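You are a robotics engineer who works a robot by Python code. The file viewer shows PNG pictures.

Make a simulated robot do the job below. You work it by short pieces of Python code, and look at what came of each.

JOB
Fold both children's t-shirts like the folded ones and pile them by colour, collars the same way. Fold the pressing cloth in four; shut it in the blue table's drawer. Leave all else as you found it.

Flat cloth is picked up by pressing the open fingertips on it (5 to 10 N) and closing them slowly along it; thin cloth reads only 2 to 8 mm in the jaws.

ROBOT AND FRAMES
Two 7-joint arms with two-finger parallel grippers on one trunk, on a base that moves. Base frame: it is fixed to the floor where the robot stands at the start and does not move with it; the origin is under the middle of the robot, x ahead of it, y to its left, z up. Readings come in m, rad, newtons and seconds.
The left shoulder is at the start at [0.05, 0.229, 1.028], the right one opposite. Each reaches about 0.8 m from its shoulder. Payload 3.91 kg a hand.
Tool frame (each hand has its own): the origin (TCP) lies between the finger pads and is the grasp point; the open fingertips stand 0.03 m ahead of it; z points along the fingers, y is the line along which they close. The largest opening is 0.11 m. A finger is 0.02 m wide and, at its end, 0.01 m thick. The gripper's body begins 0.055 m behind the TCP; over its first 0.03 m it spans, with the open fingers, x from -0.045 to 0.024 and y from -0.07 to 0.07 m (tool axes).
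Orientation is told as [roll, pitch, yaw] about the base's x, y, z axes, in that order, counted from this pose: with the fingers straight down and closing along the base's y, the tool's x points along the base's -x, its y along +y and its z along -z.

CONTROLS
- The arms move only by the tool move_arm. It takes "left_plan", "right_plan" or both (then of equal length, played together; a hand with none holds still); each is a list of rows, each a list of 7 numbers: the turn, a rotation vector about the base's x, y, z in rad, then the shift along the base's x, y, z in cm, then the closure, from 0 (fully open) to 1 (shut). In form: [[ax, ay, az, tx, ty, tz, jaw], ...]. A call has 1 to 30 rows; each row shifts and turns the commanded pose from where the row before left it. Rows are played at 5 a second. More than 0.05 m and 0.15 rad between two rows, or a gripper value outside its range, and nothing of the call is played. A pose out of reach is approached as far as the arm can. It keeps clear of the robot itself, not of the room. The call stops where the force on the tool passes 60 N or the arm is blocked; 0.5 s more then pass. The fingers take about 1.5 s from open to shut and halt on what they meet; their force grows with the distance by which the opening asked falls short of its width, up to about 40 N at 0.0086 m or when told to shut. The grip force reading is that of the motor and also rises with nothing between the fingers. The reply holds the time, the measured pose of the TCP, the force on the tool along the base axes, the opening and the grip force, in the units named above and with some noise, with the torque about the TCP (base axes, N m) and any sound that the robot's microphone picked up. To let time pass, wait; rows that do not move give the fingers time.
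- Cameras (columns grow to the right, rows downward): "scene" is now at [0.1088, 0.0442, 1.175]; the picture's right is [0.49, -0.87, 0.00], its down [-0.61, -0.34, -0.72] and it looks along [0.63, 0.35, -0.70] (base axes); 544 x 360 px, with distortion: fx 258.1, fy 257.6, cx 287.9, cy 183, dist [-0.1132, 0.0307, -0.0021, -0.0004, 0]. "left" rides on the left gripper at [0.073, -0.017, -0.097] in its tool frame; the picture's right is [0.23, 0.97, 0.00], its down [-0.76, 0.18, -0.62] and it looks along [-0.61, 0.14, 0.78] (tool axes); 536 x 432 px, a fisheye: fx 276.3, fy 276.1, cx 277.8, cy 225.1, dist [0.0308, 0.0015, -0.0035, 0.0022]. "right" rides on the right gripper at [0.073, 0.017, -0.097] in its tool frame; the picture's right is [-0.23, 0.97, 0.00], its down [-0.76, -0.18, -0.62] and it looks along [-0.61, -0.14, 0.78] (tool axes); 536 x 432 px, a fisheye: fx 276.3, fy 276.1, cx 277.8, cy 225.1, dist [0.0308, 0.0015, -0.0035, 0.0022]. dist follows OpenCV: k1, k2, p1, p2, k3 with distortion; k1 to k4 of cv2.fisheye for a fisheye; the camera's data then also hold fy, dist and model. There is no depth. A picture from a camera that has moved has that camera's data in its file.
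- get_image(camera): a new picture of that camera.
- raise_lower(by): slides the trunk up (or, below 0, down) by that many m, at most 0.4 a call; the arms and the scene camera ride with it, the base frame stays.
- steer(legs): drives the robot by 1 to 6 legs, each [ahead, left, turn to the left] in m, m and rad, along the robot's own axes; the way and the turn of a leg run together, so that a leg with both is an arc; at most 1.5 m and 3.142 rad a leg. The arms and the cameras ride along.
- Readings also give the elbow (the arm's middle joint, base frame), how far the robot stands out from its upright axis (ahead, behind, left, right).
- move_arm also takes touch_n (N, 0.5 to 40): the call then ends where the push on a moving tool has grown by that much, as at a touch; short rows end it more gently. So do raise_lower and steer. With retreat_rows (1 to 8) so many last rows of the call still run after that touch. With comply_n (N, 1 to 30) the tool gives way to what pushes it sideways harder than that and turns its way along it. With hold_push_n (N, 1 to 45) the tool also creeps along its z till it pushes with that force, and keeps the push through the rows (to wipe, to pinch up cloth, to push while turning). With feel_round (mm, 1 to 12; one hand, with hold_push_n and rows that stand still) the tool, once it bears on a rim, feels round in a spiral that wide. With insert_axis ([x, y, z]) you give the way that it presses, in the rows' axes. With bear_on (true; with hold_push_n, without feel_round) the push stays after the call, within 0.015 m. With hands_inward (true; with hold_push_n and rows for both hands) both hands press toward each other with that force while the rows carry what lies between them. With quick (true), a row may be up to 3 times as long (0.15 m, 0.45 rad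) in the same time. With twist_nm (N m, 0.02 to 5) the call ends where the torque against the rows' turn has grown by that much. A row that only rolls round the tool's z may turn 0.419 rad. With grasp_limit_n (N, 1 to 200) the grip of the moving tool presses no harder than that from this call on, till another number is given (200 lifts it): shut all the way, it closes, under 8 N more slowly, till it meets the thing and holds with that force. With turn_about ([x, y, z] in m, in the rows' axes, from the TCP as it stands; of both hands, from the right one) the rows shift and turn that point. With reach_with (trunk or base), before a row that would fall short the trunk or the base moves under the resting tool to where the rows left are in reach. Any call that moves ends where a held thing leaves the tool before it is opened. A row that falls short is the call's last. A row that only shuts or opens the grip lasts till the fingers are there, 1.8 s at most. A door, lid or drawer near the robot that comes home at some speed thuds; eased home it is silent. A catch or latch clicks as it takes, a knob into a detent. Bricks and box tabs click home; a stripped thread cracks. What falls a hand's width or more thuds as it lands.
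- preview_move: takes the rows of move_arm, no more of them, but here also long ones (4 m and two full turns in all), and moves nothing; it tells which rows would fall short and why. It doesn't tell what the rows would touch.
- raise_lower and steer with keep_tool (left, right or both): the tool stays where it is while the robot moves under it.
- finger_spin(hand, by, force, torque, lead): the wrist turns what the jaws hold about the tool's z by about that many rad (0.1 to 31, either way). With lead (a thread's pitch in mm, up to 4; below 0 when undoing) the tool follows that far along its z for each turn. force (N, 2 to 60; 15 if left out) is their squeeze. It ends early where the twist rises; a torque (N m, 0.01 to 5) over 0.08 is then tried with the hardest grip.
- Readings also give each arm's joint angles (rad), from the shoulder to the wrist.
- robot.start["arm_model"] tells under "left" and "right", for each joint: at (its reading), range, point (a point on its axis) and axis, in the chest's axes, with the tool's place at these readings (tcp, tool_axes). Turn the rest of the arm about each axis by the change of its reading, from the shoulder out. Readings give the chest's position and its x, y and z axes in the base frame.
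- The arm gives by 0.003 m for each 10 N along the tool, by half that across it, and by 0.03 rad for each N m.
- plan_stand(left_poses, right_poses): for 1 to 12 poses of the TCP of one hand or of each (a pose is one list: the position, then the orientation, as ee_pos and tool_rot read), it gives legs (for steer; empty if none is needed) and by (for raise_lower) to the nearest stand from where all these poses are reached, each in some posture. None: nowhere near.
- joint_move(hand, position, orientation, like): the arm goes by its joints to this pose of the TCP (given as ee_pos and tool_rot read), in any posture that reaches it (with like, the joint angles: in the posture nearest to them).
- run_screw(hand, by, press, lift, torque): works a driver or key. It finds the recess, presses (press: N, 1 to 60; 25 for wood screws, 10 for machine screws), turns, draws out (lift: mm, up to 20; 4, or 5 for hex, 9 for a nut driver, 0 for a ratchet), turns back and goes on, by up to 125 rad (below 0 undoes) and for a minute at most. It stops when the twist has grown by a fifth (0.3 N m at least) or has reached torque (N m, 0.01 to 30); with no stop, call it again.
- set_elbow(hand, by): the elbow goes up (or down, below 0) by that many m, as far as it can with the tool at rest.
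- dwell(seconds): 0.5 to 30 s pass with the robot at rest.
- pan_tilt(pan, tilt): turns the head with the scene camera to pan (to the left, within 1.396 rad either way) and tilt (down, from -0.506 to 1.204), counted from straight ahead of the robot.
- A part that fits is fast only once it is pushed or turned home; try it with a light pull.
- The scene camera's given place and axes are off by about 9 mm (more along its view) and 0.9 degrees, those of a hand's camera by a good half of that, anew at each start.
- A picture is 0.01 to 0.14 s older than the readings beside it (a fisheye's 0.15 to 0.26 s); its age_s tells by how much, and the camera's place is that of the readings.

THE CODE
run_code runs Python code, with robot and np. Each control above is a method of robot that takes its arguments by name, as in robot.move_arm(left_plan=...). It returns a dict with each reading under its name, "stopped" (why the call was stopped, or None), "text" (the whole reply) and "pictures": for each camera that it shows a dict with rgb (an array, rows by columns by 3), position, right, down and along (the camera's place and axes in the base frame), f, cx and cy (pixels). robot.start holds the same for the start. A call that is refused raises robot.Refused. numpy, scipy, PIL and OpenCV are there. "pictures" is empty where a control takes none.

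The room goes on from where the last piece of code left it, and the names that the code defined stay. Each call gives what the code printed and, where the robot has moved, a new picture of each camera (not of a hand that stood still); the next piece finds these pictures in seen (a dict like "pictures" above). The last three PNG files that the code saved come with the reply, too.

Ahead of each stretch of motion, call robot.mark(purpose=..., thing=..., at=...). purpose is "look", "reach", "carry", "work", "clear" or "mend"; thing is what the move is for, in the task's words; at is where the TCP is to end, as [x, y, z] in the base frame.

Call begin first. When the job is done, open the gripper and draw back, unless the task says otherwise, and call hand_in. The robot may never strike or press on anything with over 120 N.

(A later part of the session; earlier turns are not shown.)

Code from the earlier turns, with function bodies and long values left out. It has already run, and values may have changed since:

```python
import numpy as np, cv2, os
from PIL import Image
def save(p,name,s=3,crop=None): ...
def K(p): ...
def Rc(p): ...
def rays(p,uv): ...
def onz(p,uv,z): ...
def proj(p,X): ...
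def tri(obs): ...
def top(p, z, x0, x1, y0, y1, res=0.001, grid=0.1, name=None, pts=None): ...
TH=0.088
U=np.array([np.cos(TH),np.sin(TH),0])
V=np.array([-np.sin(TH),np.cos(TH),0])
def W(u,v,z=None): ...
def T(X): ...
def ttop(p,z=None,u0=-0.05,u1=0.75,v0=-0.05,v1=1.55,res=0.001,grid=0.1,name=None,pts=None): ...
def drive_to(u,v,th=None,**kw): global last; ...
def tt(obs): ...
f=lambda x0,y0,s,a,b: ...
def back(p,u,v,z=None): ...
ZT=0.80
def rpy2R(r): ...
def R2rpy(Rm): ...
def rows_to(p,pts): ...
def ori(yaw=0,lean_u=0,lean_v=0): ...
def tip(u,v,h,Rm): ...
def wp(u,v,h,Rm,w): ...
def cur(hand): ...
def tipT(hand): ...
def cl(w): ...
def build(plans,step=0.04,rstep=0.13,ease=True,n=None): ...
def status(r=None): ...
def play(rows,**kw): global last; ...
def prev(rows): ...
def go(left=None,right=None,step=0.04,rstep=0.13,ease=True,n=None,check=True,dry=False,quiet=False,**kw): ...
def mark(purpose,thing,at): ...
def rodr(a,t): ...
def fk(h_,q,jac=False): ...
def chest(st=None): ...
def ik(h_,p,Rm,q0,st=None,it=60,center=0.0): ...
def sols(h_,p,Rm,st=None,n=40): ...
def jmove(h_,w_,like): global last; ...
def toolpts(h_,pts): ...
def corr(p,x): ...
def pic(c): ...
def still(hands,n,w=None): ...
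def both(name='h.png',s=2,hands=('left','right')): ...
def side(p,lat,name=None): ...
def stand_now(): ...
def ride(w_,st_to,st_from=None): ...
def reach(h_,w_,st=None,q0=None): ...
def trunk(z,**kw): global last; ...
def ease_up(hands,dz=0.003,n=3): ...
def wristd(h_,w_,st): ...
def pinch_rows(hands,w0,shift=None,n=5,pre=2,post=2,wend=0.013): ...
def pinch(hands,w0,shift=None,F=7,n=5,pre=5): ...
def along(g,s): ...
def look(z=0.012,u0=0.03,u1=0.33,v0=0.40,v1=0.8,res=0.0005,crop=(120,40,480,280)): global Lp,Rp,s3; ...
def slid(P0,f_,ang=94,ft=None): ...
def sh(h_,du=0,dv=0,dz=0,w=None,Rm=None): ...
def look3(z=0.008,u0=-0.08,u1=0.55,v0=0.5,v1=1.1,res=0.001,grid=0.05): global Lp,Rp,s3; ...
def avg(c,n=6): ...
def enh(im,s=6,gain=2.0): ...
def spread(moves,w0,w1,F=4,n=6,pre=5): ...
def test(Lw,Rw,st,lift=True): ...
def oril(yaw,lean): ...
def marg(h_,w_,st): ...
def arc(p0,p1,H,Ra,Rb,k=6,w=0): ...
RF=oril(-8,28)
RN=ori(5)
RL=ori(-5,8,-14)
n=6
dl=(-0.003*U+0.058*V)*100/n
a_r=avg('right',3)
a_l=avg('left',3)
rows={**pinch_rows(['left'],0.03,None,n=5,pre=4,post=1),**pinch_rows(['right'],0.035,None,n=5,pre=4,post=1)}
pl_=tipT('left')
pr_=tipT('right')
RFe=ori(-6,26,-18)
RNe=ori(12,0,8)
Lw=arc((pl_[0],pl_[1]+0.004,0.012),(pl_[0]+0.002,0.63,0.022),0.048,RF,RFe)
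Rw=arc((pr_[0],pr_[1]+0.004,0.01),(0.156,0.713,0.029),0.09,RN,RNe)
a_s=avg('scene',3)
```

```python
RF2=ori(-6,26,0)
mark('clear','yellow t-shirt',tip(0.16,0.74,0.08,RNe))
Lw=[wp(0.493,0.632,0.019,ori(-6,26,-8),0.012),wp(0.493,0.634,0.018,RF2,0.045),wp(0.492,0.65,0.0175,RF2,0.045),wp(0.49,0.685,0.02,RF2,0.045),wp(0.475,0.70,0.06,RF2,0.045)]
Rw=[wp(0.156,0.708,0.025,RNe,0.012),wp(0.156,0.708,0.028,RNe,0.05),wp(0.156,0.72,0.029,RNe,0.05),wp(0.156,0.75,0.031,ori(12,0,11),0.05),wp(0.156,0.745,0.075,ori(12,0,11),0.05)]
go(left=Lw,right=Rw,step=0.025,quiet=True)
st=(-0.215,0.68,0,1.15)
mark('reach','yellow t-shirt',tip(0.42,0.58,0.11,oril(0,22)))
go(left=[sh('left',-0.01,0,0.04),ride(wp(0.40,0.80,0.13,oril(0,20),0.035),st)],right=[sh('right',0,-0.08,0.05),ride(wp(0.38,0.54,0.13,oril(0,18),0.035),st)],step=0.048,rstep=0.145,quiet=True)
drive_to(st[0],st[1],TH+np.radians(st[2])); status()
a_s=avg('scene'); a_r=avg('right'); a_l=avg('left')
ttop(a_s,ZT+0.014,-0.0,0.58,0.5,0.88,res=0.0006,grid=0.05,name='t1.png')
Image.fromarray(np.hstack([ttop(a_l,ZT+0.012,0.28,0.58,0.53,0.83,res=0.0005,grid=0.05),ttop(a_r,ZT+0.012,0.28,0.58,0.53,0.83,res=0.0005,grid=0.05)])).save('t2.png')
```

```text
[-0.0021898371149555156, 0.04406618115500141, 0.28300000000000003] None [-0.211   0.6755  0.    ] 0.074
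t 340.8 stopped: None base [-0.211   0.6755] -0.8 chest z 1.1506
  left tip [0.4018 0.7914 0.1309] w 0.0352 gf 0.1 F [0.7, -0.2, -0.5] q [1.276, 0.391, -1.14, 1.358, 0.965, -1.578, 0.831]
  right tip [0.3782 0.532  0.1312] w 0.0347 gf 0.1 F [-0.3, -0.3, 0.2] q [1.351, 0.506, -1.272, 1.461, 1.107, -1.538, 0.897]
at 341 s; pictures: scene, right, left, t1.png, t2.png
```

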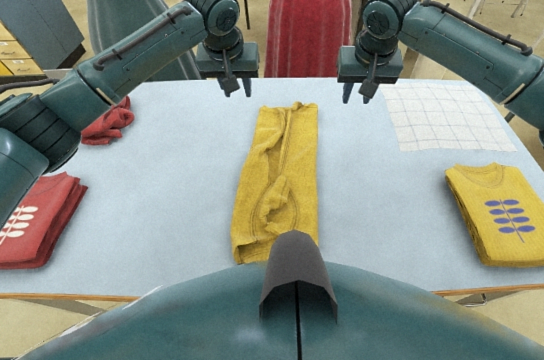

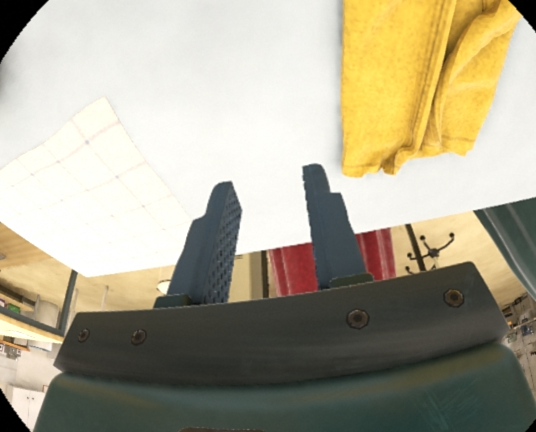

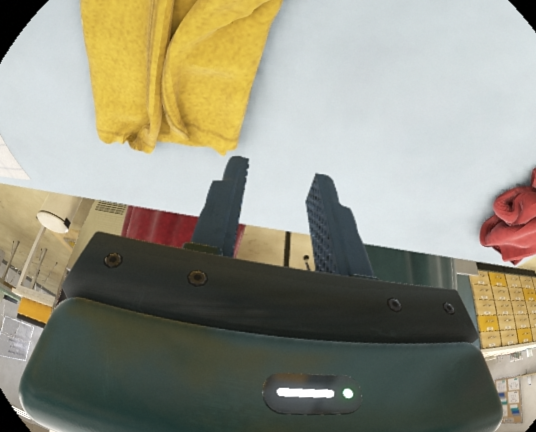

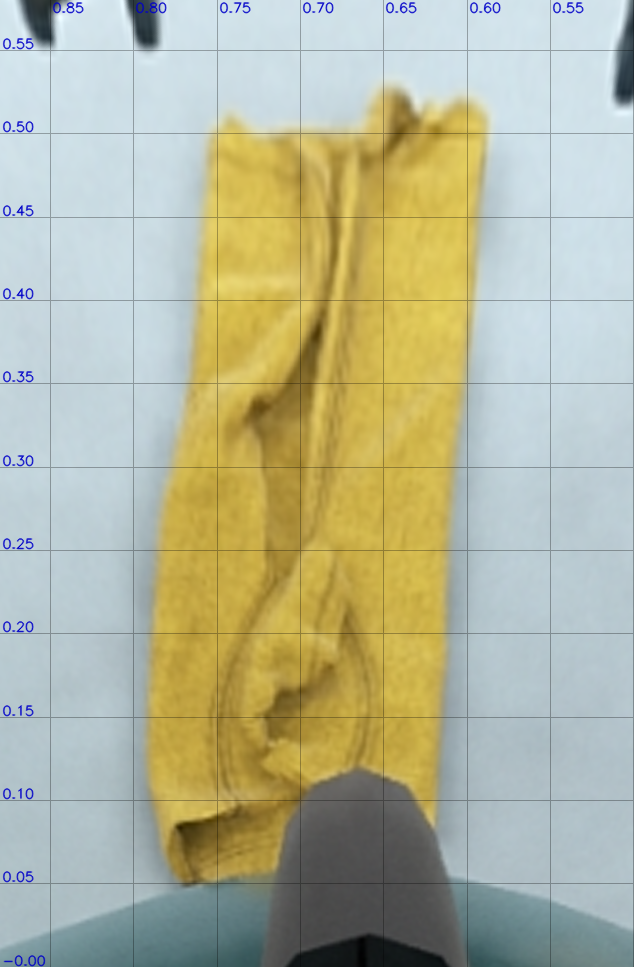

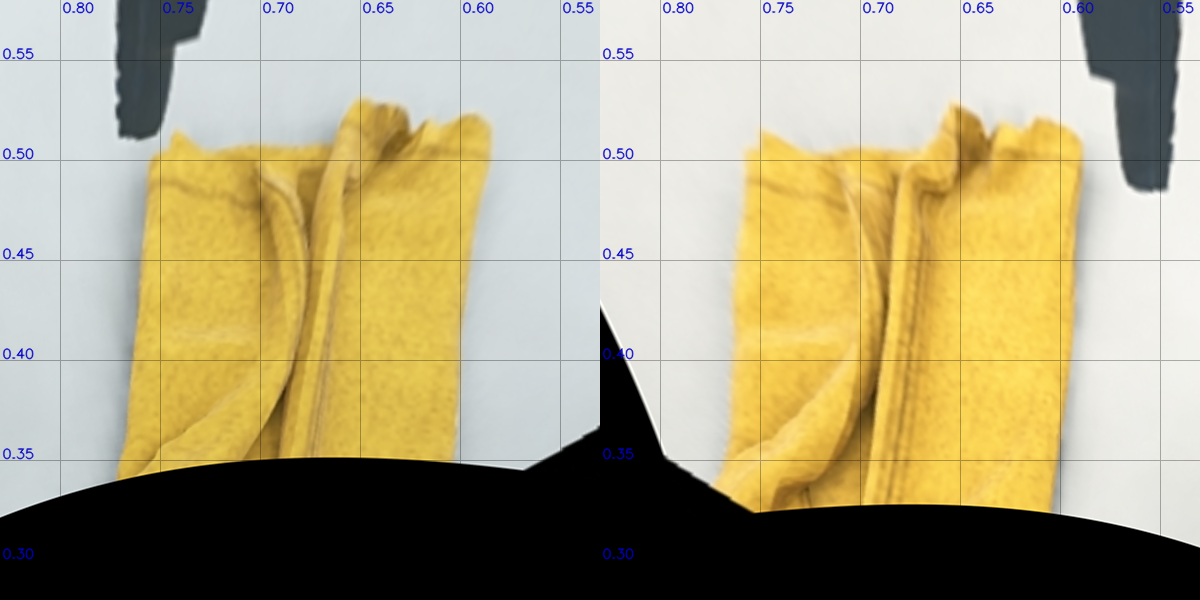

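```python
Image.fromarray(np.hstack([ttop(a_s,ZT+0.032,-0.0,0.33,0.08,0.38,res=0.0005,grid=0.05),ttop(a_s,ZT+0.036,-0.0,0.33,1.1,1.4,res=0.0005,grid=0.05)])).save('t1.png')
Image.fromarray(enh(a_s['rgb'][90:275,215:335],5,1.5)).save('s.png')
```

```text
at 341 s; pictures: t1.png, s.png
```

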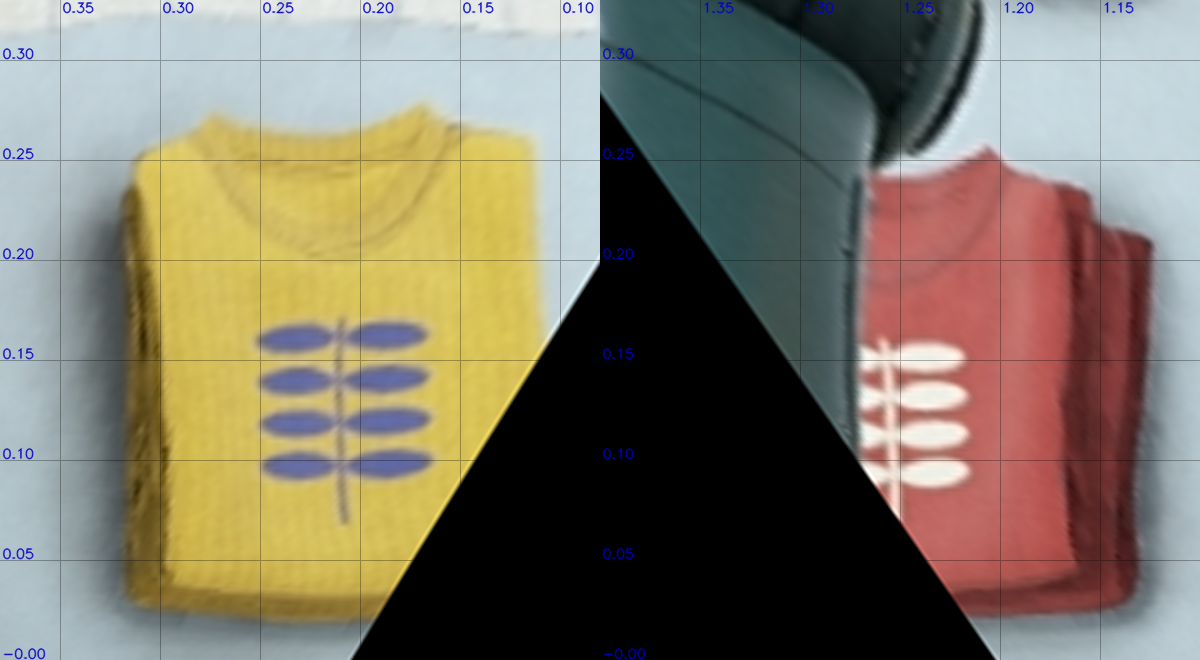

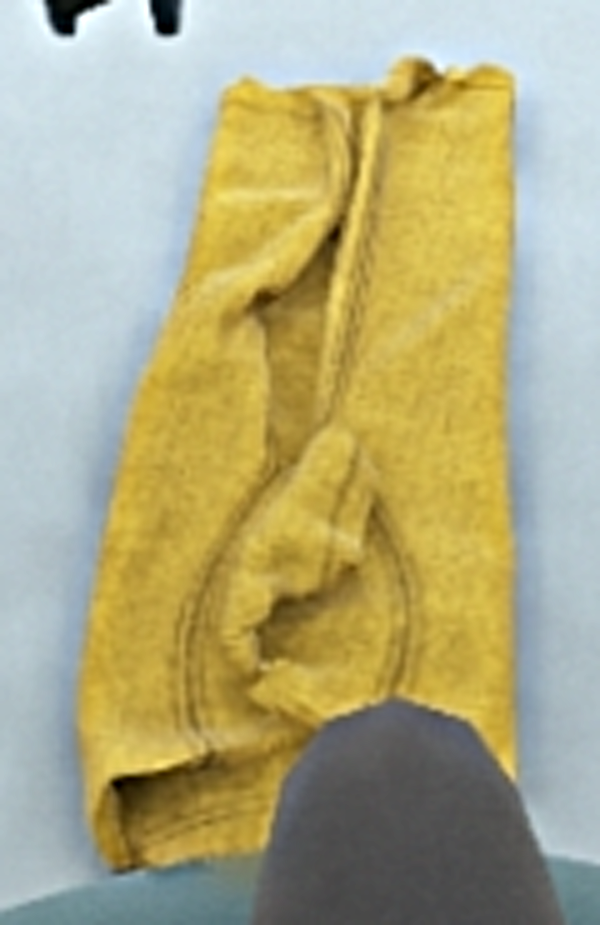

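```python
SL=ori(-90,0,-12); SR=ori(90,0,12)
mark('work','yellow t-shirt',tip(0.165,0.765,0.03,SL))
go(left=[wp(0.28,0.785,0.11,ori(-45,8,-6),0.06),wp(0.17,0.768,0.05,SL,0.08)],right=[wp(0.27,0.60,0.11,ori(45,8,6),0.06),wp(0.17,0.648,0.05,SR,0.08)],step=0.045,rstep=0.145)
a_r=avg('right',3); a_l=avg('left',3)
Image.fromarray(np.hstack([ttop(a_l,ZT+0.018,0.02,0.32,0.58,0.83,res=0.0004,grid=0.05),ttop(a_r,ZT+0.018,0.02,0.32,0.58,0.83,res=0.0004,grid=0.05)])).save('t2.png')
```

```text
t 344.4 stopped: None base [-0.2109  0.6757] -0.8 chest z 1.1518
  left tip [0.1698 0.7684 0.0498] w 0.0812 gf 0.0 F [0.1, -0.6, -0.5] q [1.044, 0.709, -1.26, 2.046, 1.26, -1.499, -0.309]
  right tip [0.1703 0.6485 0.0504] w 0.0787 gf 0.1 F [0.3, 0.0, 0.2] q [1.187, 0.518, -1.426, 1.946, 1.279, -1.435, -0.188]
  * left joints allow a turn about the tool's z of [2.618, -3.491]
  * right joints allow a turn about the tool's z of [3.491, -2.793]
at 344 s; pictures: scene, right, left, t2.png
```

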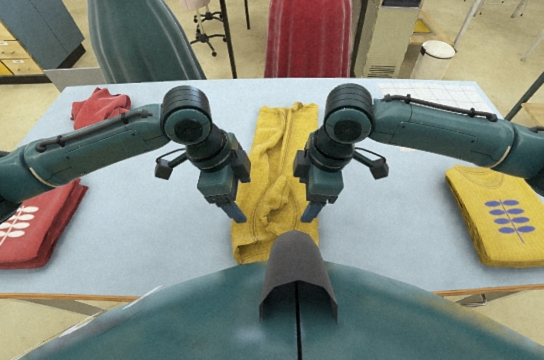

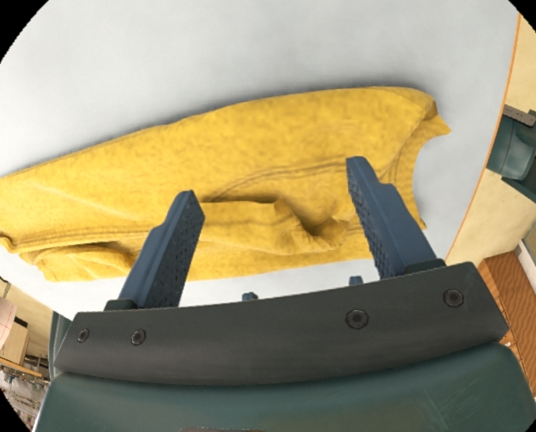

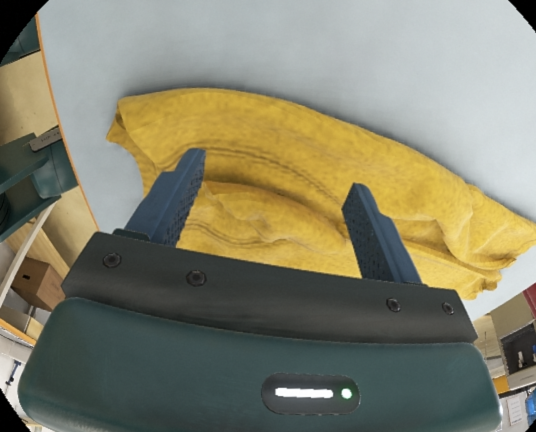

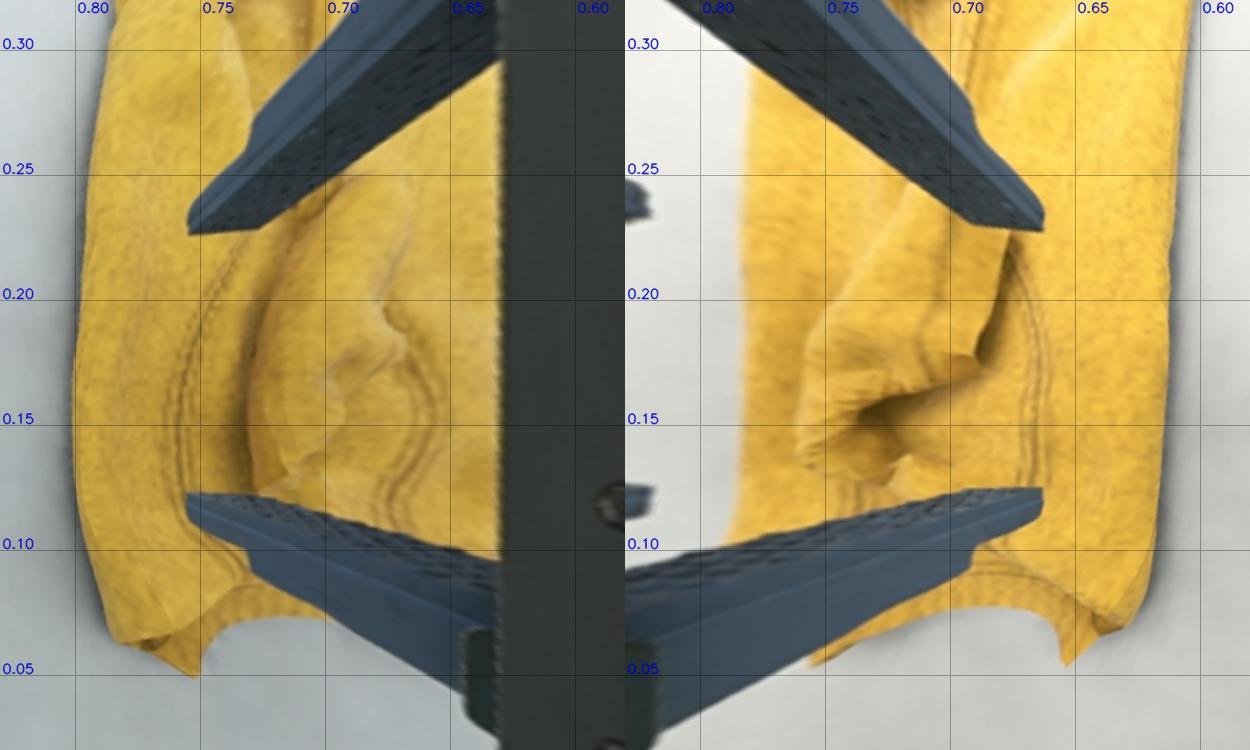

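```python
SR=ori(90,0,16); HL=ori(-90,0,-35)
mark('work','yellow t-shirt',tip(0.17,0.77,0.02,SL))
go(left=[wp(0.18,0.70,0.06,ori(-90,0,-30),0.04)],right=[wp(0.17,0.636,0.016,SR,0.08)],step=0.03,quiet=True)
play(still(['right'],4),hold_push_n=5,bear_on=True)
go(left=[wp(0.183,0.678,0.045,HL,0.04),wp(0.183,0.674,0.025,HL,0.04),wp(0.182,0.71,0.025,HL,0.04),wp(0.178,0.765,0.024,ori(-90,0,-22),0.04),wp(0.17,0.772,0.034,ori(-90,0,-16),0.08)],step=0.022)
a_r=avg('right',3); a_l=avg('left',3)
Image.fromarray(np.hstack([ttop(a_l,ZT+0.018,0.02,0.32,0.58,0.83,res=0.0004,grid=0.05),ttop(a_r,ZT+0.018,0.02,0.32,0.58,0.83,res=0.0004,grid=0.05)])).save('t2.png')
```

```text
t 349.5 stopped: None base [-0.2109  0.6757] -0.8 chest z 1.1518
  left tip [0.1695 0.7715 0.0342] w 0.0797 gf 0.0 F [0.0, -0.7, -1.0] q [0.962, 0.754, -1.223, 2.039, 1.248, -1.414, -0.382]
  right tip [0.1704 0.6374 0.0078] w 0.0787 gf 0.1 F [-0.2, -0.4, 4.6] q [1.087, 0.585, -1.447, 1.92, 1.223, -1.302, -0.286]
  * right_still pressing with 5
  * left joints allow a turn about the tool's z of [2.618, -3.665]
at 349 s; pictures: scene, right, left, t2.png
```

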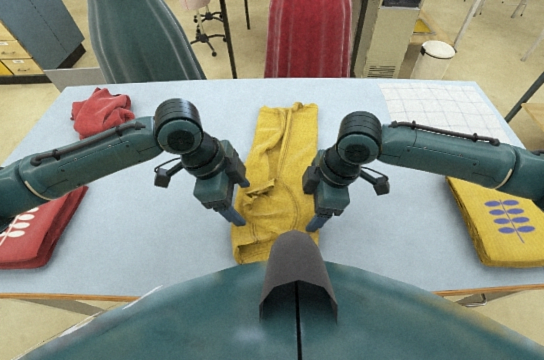

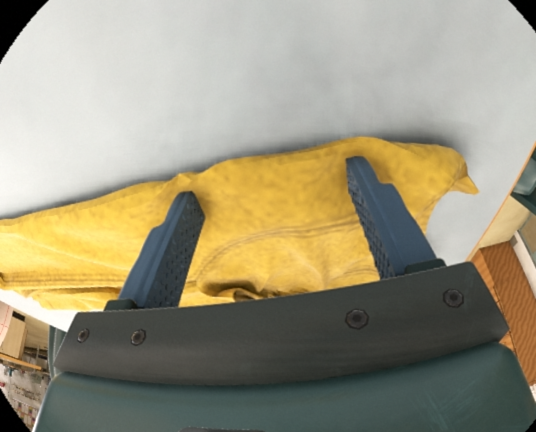

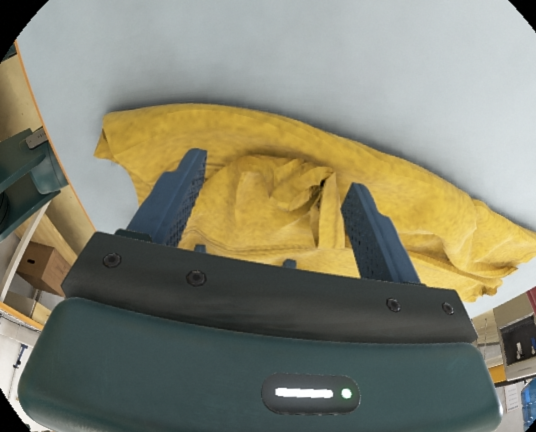

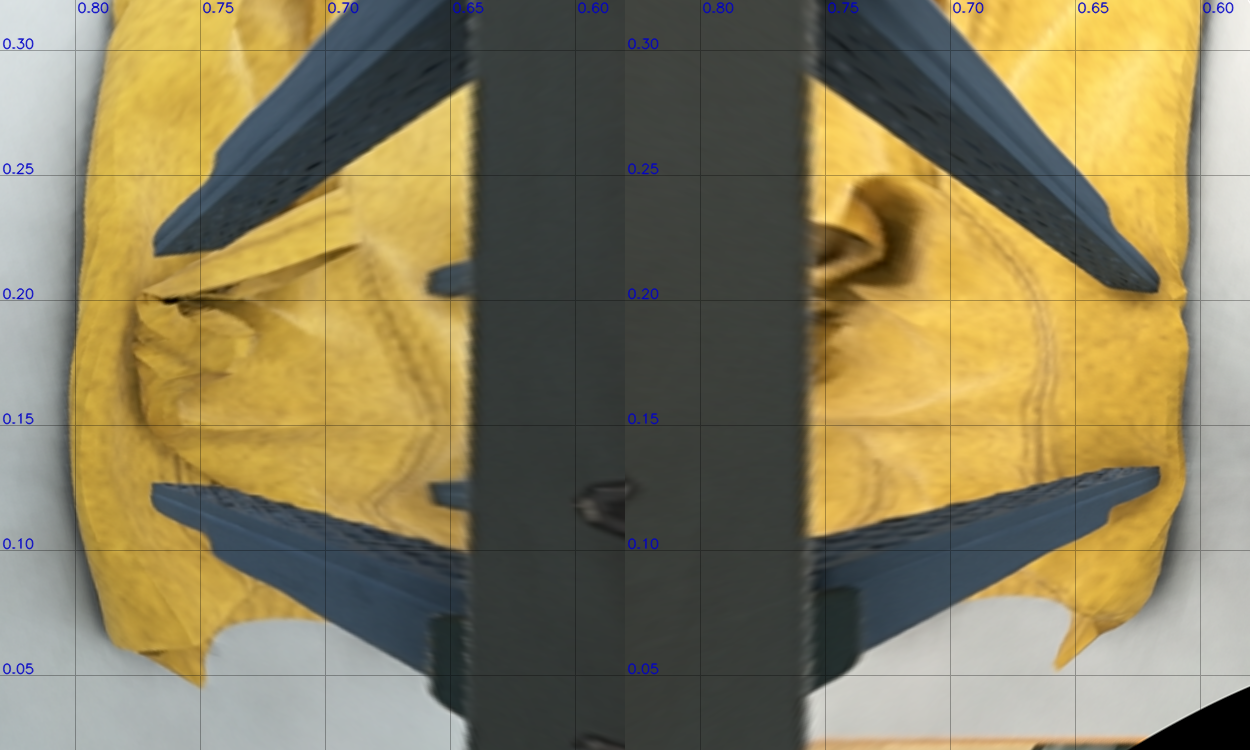

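```python
mark('work','yellow t-shirt',tip(0.10,0.755,0.01,SL))
go(left=[wp(0.17,0.772,0.016,ori(-90,0,-16),0.08)],n=2,quiet=True)
n=7
dl=(-0.072*U-0.014*V)*100/n; dr=(-0.072*U-0.024*V)*100/n
rows={'left_plan':[[0,0,0,0,0,0,cl(0.08)]]*3+[[0,0,0,*map(float,dl),cl(0.08)]]*n,'right_plan':[[0,0,0,0,0,0,cl(0.08)]]*3+[[0,0,0,*map(float,dr),cl(0.08)]]*n}
play(rows,hold_push_n=5); status()
SL=ori(-90,0,-12); SR=ori(90,0,12)
go(left=[sh('left',0,0.003,0.04),wp(0.22,0.75,0.06,SL,0.09),wp(0.285,0.742,0.04,SL,0.09)],right=[sh('right',0,-0.003,0.04),wp(0.22,0.625,0.06,SR,0.09),wp(0.285,0.628,0.04,SR,0.09)],step=0.04)
a_r=avg('right',3); a_l=avg('left',3); a_s=avg('scene',3)
Image.fromarray(np.hstack([ttop(p_,ZT+0.012,-0.05,0.5,0.55,0.82,res=0.0006,grid=0.05) for p_ in(a_l,a_s,a_r)])).save('t2.png')
```

```text
t 352.9 stopped: None base [-0.2109  0.6757] -0.8 chest z 1.1518
  left tip [0.0987 0.7557 0.0092] w 0.0796 gf 0.0 F [1.5, -0.9, 4.2] q [0.85, 0.764, -1.297, 2.232, 1.073, -1.403, -0.199]
  right tip [0.0999 0.6153 0.0075] w 0.0787 gf 0.0 F [1.8, 1.3, 6.9] q [1.018, 0.719, -1.48, 2.197, 1.108, -1.307, -0.138]
  * left joints allow a turn about the tool's z of [2.967, -3.665]
  * right joints allow a turn about the tool's z of [3.665, -3.316]
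t 355.2 stopped: None base [-0.2109  0.6757] -0.8 chest z 1.1518
  left tip [0.2846 0.742  0.0382] w 0.0887 gf 0.1 F [0.0, -0.6, -0.5] q [1.107, 0.452, -1.211, 1.51, 1.269, -1.506, -0.602]
  right tip [0.2837 0.6281 0.0362] w 0.0902 gf 0.1 F [0.2, -0.3, 0.3] q [1.208, 0.415, -1.363, 1.473, 1.347, -1.422, -0.569]
  * left joints allow a turn about the tool's z of [2.443, -4.014]
  * right joints allow a turn about the tool's z of [3.665, -2.443]
at 355 s; pictures: scene, right, left, t2.png
```

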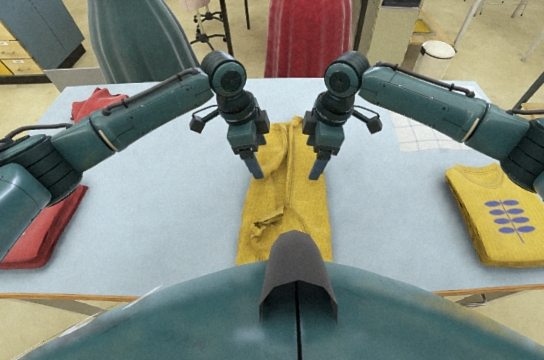

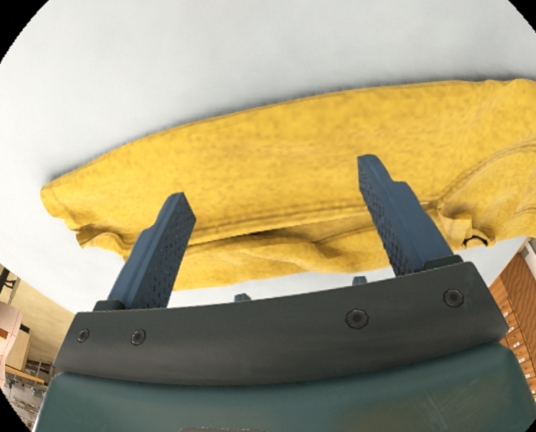

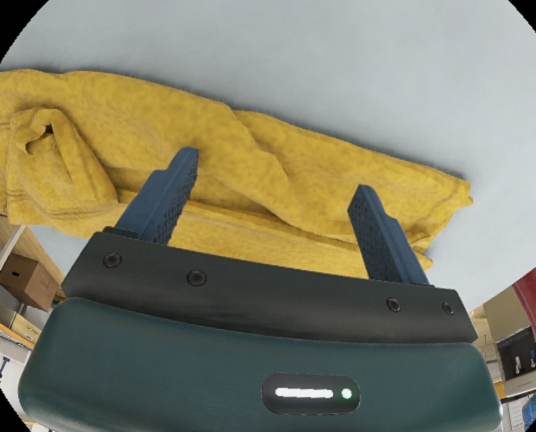

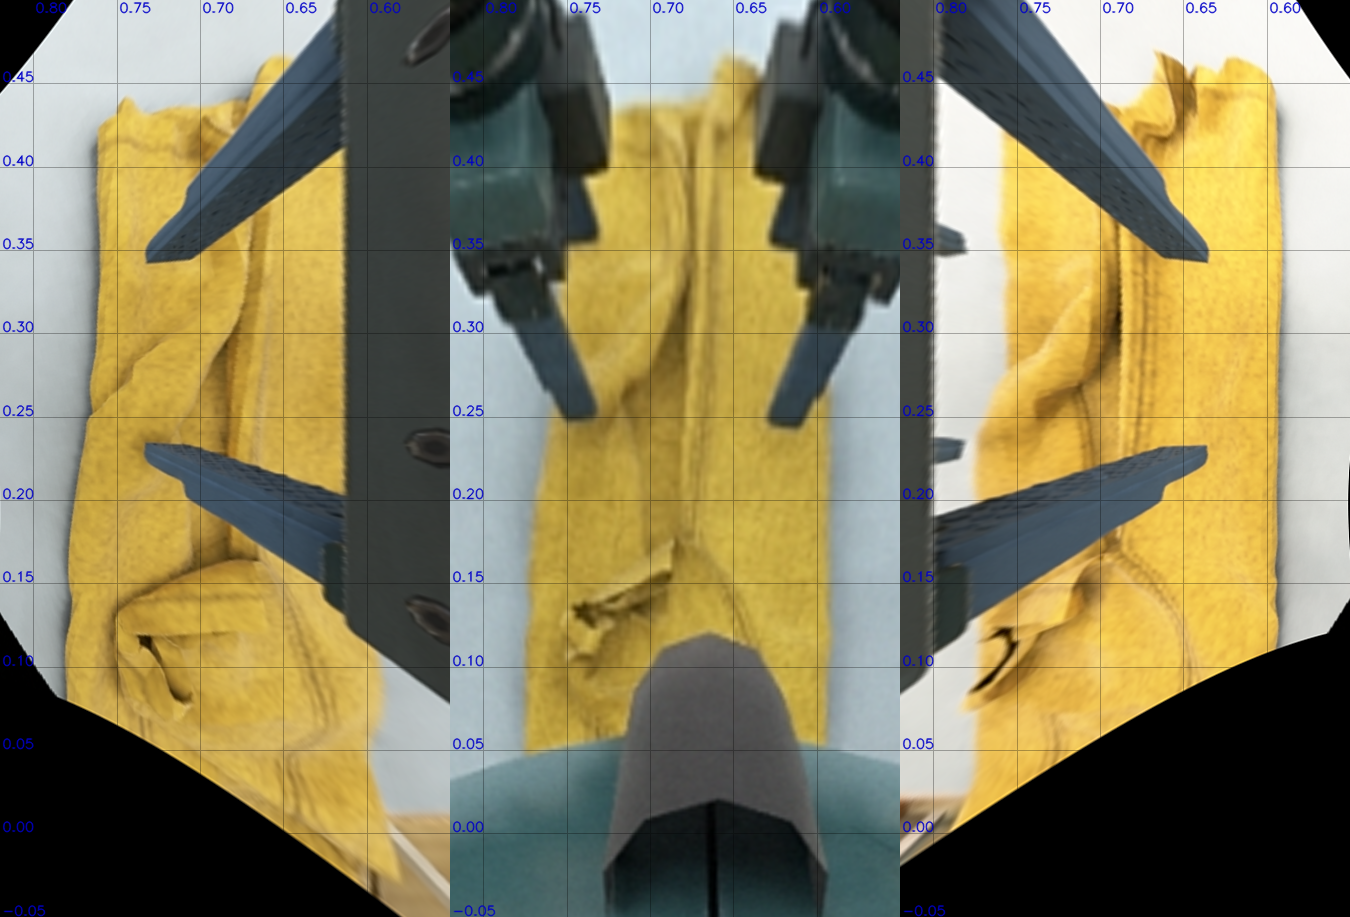

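```python
mark('work','yellow t-shirt',tip(0.305,0.76,0.01,SL))
go(left=[wp(0.305,0.737,0.018,SL,0.09)],right=[wp(0.305,0.622,0.016,SR,0.09)],n=3,quiet=True)
n=4
dl=(0.023*V)*100/n; dr=(-0.007*V)*100/n
rows={'left_plan':[[0,0,0,0,0,0,cl(0.09)]]*4+[[0,0,0,*map(float,dl),cl(0.09)]]*n,'right_plan':[[0,0,0,0,0,0,cl(0.09)]]*4+[[0,0,0,*map(float,dr),cl(0.09)]]*n}
play(rows,hold_push_n=5); status()
PL=ori(-90,4,-8); PR=ori(90,6,8)
print(reach('left',wp(0.42,0.75,0.006,PL,0)),reach('right',wp(0.438,0.61,0.006,PR,0)))
mark('reach','yellow t-shirt',tip(0.41,0.755,0.03,PL))
go(left=[sh('left',0,0.003,0.035),wp(0.38,0.757,0.055,PL,0.05),wp(0.405,0.755,0.04,PL,0.04)],right=[sh('right',0,-0.003,0.035),wp(0.385,0.612,0.055,PR,0.05),wp(0.415,0.61,0.04,PR,0.04)],step=0.04)
a_r=avg('right',3); a_l=avg('left',3); a_s=avg('scene',3)
Image.fromarray(np.hstack([ttop(p_,ZT+0.01,0.1,0.5,0.56,0.81,res=0.0005,grid=0.05) for p_ in(a_l,a_s,a_r)])).save('t2.png')
```

```text
t 358.2 stopped: None base [-0.2109  0.6757] -0.8 chest z 1.1515
  left tip [0.3046 0.7541 0.0091] w 0.0886 gf 0.2 F [1.1, -4.2, 6.8] q [1.077, 0.436, -1.216, 1.393, 1.248, -1.447, -0.689]
  right tip [0.3054 0.6187 0.0074] w 0.0902 gf 0.0 F [-0.5, 2.6, 5.6] q [1.185, 0.394, -1.388, 1.342, 1.356, -1.349, -0.677]
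  * left joints allow a turn about the tool's z of [2.269, -4.363]
  * right joints allow a turn about the tool's z of [4.363, -2.269]
err 0.0000 q [ 1.25  0.08 -1.26  0.62  1.25 -1.34 -1.07] margin 0.49 err 0.0000 q [ 1.3  -0.07 -1.26  0.34  1.26 -1.27 -1.21] margin 0.30
t 359.9 stopped: None base [-0.2109  0.6757] -0.8 chest z 1.1516
  left tip [0.4049 0.7589 0.0354] w 0.0398 gf 0.1 F [0.3, -0.8, -0.2] q [1.243, 0.199, -1.21, 0.873, 1.204, -1.443, -0.953]
  right tip [0.4149 0.6085 0.0374] w 0.0397 gf 0.0 F [-0.1, -0.3, 0.3] q [1.312, 0.143, -1.349, 0.785, 1.316, -1.353, -0.965]
  * left joints allow a turn about the tool's z of [1.92, -4.014]
  * right joints allow a turn about the tool's z of [4.014, -1.92]
at 360 s; pictures: scene, right, left, t2.png
```

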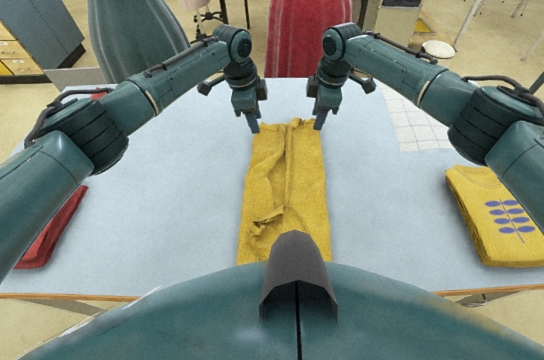

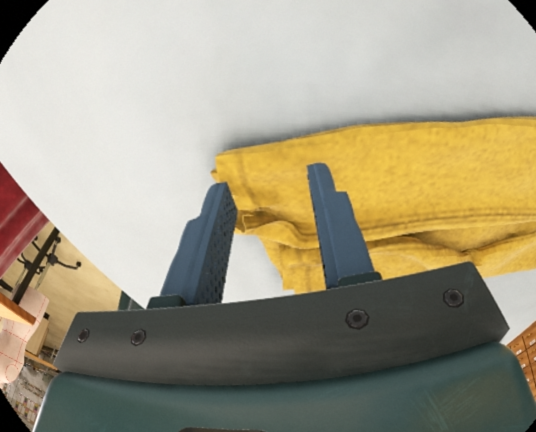

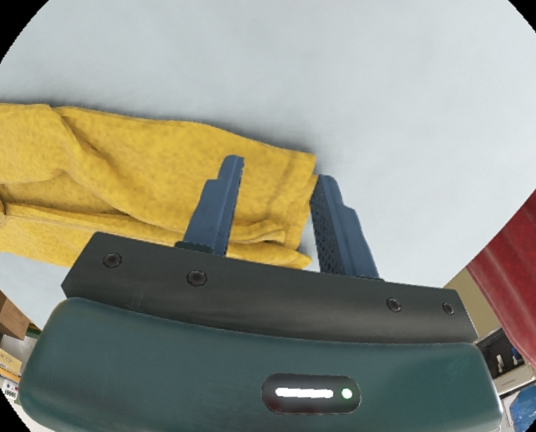

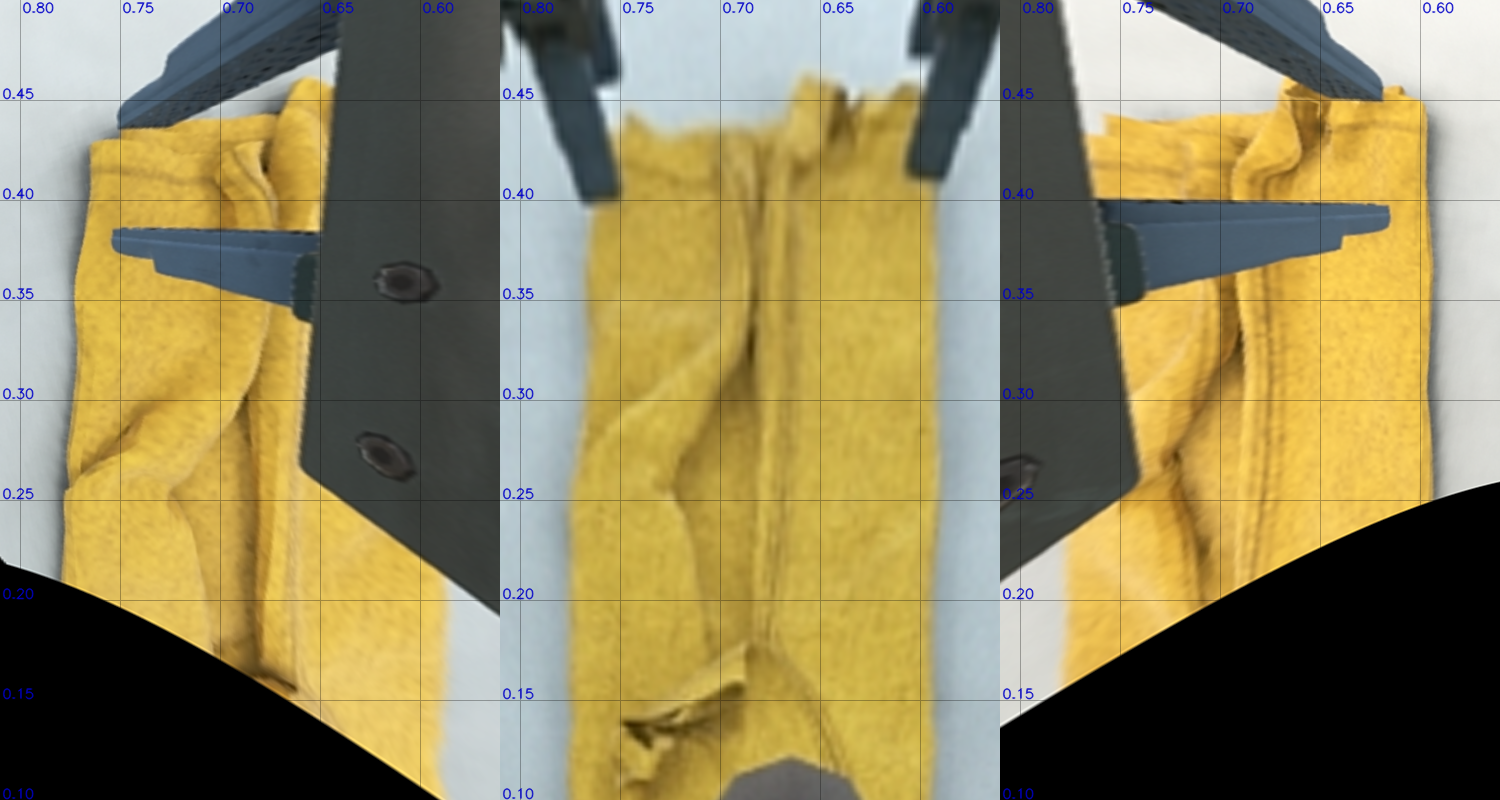

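```python
PL=ori(-90,1,-12); PR=ori(90,3,12)
go(left=[wp(0.405,0.743,0.018,PL,0.04)],right=[wp(0.421,0.618,0.018,PR,0.04)],n=3,quiet=True)
pinch(['left','right'],0.04,F=7,pre=3,n=6)
pl_=tipT('left'); pr_=tipT('right')
mark('work','yellow t-shirt',tip(0.05,0.75,0.035,PL))
go(left=[wp(0.39,pl_[1]+0.002,0.06,PL,0),wp(0.335,pl_[1]+0.004,0.118,ori(-90,8,-12),0)],right=[wp(0.404,pr_[1]-0.001,0.06,PR,0),wp(0.347,pr_[1]-0.002,0.118,ori(90,8,12),0)],step=0.03)
```

```text
t 368.8 stopped: None base [-0.2109  0.6757] -0.8 chest z 1.1515
  left tip [0.4048 0.7391 0.0076] w 0.0038 gf 4.3 F [-0.6, -0.4, 7.5] q [1.213, 0.103, -1.168, 0.674, 1.246, -1.389, -1.077]
  right tip [0.4209 0.6214 0.0069] w 0.0023 gf 39.8 F [0.2, 0.5, 6.7] q [1.281, 0.002, -1.288, 0.468, 1.365, -1.304, -1.162]
  * left_mean force [-0.62, -0.27, 6.34]
  * right_mean force [-0.35, 0.04, 6.13]
  * left joints allow a turn about the tool's z of [1.92, -4.189]
  * right joints allow a turn about the tool's z of [4.189, -1.745]
t 370.6 stopped: None base [-0.2109  0.6757] -0.8 chest z 1.1511
  left tip [0.335  0.7436 0.1133] w 0.0024 gf 40.6 F [-0.1, -1.0, -1.1] q [1.21, 0.412, -1.107, 1.466, 1.211, -1.581, -0.632]
  right tip [0.3473 0.6186 0.1134] w 0.0023 gf 39.9 F [0.1, 0.1, 0.1] q [1.33, 0.384, -1.272, 1.37, 1.321, -1.477, -0.649]
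  * left joints allow a turn about the tool's z of [2.443, -4.014]
  * right joints allow a turn about the tool's z of [4.189, -2.269]
at 371 s; pictures: scene, right, left
```

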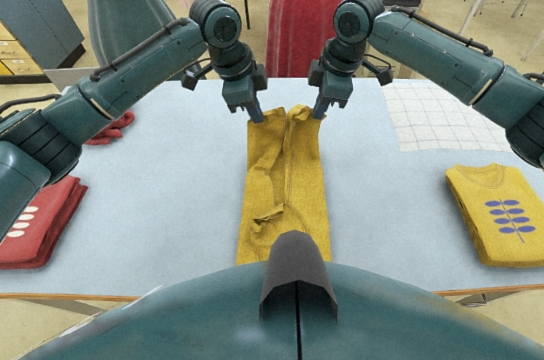

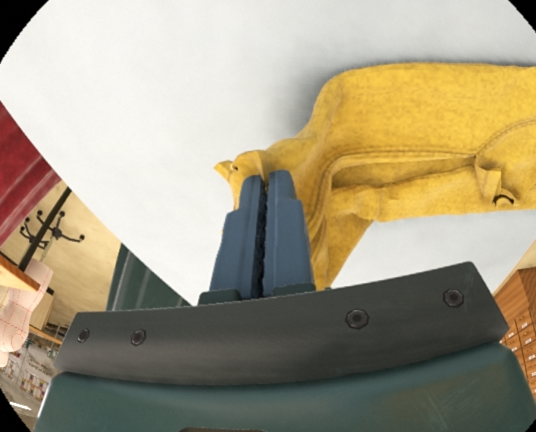

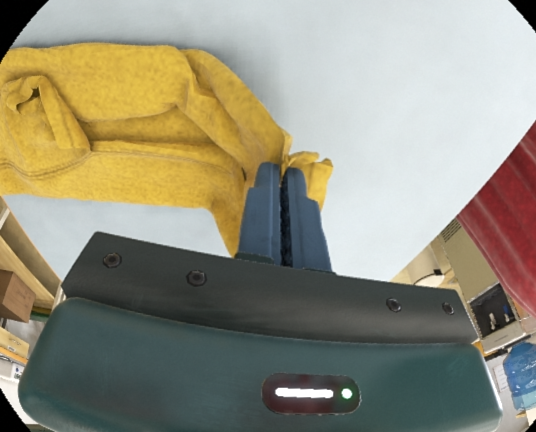

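```python
drive_to(-0.405,0.677,TH); status()
pl_=tipT('left'); pr_=tipT('right')
EL=ori(-90,18,-12); ER=ori(90,18,12)
go(left=[wp(0.09,0.748,0.085,ori(-90,14,-12),0),wp(0.048,0.751,0.036,EL,0)],right=[wp(0.10,0.622,0.085,ori(90,14,12),0),wp(0.056,0.622,0.036,ER,0)],step=0.028)
a_r=avg('right',3); a_l=avg('left',3); a_s=avg('scene',3)
Image.fromarray(np.hstack([ttop(p_,ZT+0.02,-0.08,0.32,0.56,0.81,res=0.0005,grid=0.05) for p_ in(a_l,a_s,a_r)])).save('t2.png')
```

```text
[-0.19407078288196955, -1.1287056517100003e-05, 0.013999999999999999] None [-0.4063  0.6814  0.    ] 0.089
t 372.5 stopped: None base [-0.4063  0.6814] 0.1 chest z 1.1511
  left tip [0.1414 0.7508 0.1131] w 0.0024 gf 39.0 F [-0.2, -0.6, -0.9] q [1.21, 0.412, -1.108, 1.464, 1.211, -1.581, -0.632]
  right tip [0.1553 0.6258 0.1135] w 0.0023 gf 40.6 F [0.0, 0.2, 0.1] q [1.328, 0.384, -1.272, 1.37, 1.321, -1.477, -0.651]
t 374.0 stopped: None base [-0.4029  0.6811] -0.1 chest z 1.1512
  left tip [0.047  0.7507 0.0367] w 0.0024 gf 39.4 F [0.0, -0.8, -0.6] q [0.953, 0.607, -1.218, 1.969, 0.878, -1.424, -0.344]
  right tip [0.0558 0.6216 0.0358] w 0.0023 gf 39.9 F [0.1, 0.3, 0.3] q [1.103, 0.597, -1.388, 1.923, 0.937, -1.328, -0.269]
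  * left joints allow a turn about the tool's z of [3.316, -4.189]
  * right joints allow a turn about the tool's z of [4.189, -3.316]
at 374 s; pictures: scene, right, left, t2.png
```

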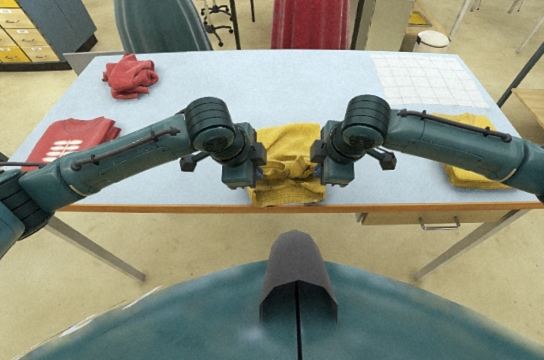

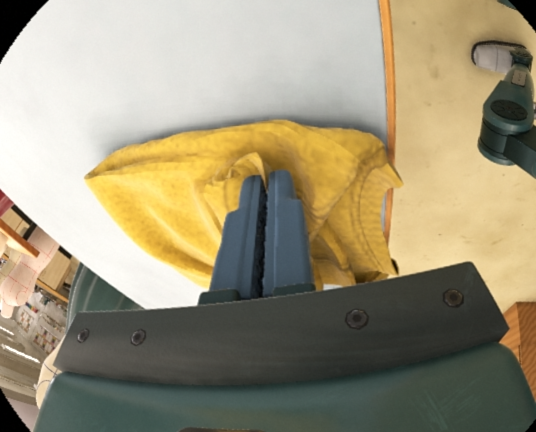

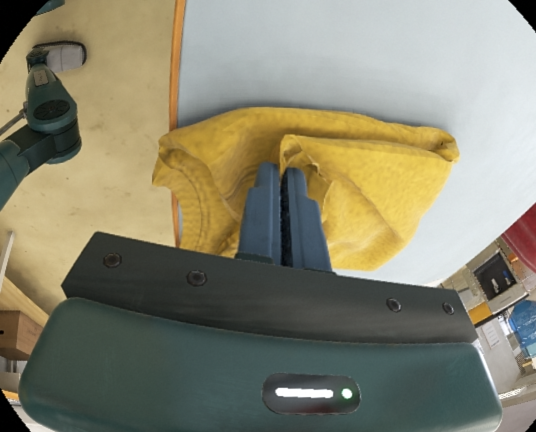

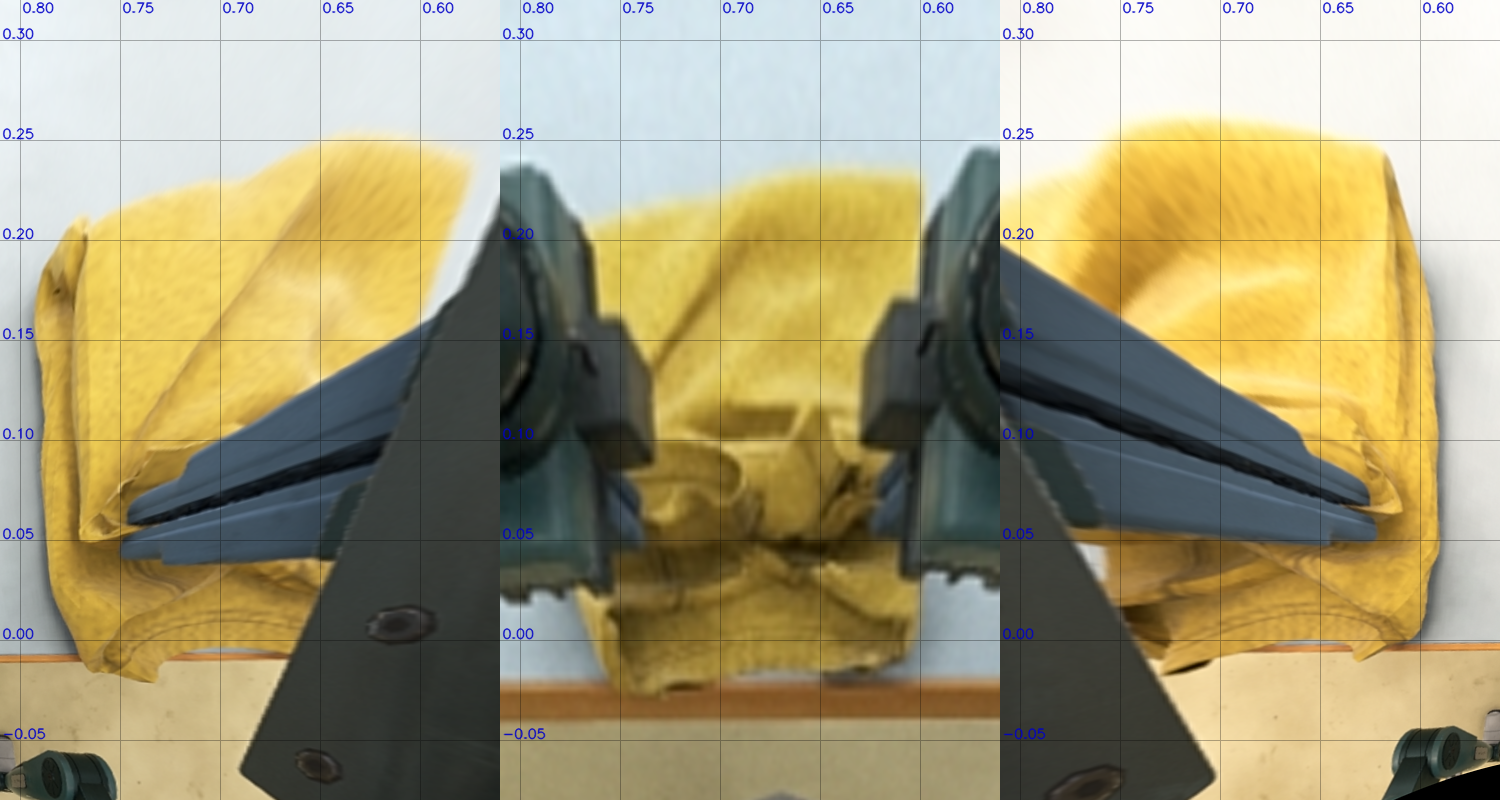

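```python
L0=ori(-90,6,-12); R0_=ori(90,6,12); L1=ori(-90,-10,-12); R1=ori(90,-10,12)
mark('work','yellow t-shirt',tip(-0.03,0.752,0.03,L1))
Lw=[wp(0.047,0.757,0.034,L0,0),wp(0.047,0.757,0.036,L0,0.025),wp(0.065,0.757,0.058,L1,0.05),wp(0.092,0.755,0.05,L1,0.05),wp(0.09,0.755,0.036,L1,0.05),wp(0.04,0.755,0.034,L1,0.05),wp(-0.028,0.755,0.029,L1,0.05),wp(-0.03,0.76,0.065,ori(-90,0,-12),0.05)]
Rw=[wp(0.046,0.617,0.032,R0_,0),wp(0.046,0.617,0.034,R0_,0.025),wp(0.065,0.617,0.056,R1,0.05),wp(0.092,0.62,0.048,R1,0.05),wp(0.09,0.62,0.032,R1,0.05),wp(0.04,0.62,0.03,R1,0.05),wp(-0.028,0.62,0.027,R1,0.05),wp(-0.03,0.615,0.065,ori(90,0,12),0.05)]
go(left=Lw,right=Rw,step=0.022)
a_r=avg('right',3); a_l=avg('left',3); a_s=avg('scene',3)
Image.fromarray(np.hstack([ttop(p_,ZT+0.02,-0.08,0.32,0.56,0.81,res=0.0005,grid=0.05) for p_ in(a_l,a_s,a_r)])).save('t2.png')
```

```text
t 377.8 stopped: None base [-0.4029  0.6811] -0.1 chest z 1.1509
  left tip [-0.0294  0.7609  0.0641] w 0.05 gf 0.1 F [0.2, -0.6, -1.0] q [0.986, 0.637, -1.154, 2.061, 1.229, -1.618, -0.284]
  right tip [-0.0306  0.6151  0.0645] w 0.05 gf 0.0 F [0.0, -0.3, 0.2] q [1.148, 0.637, -1.339, 2.044, 1.304, -1.496, -0.215]
  * left joints allow a turn about the tool's z of [2.793, -3.491]
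  * right joints allow a turn about the tool's z of [3.491, -2.793]
at 378 s; pictures: scene, right, left, t2.png
```

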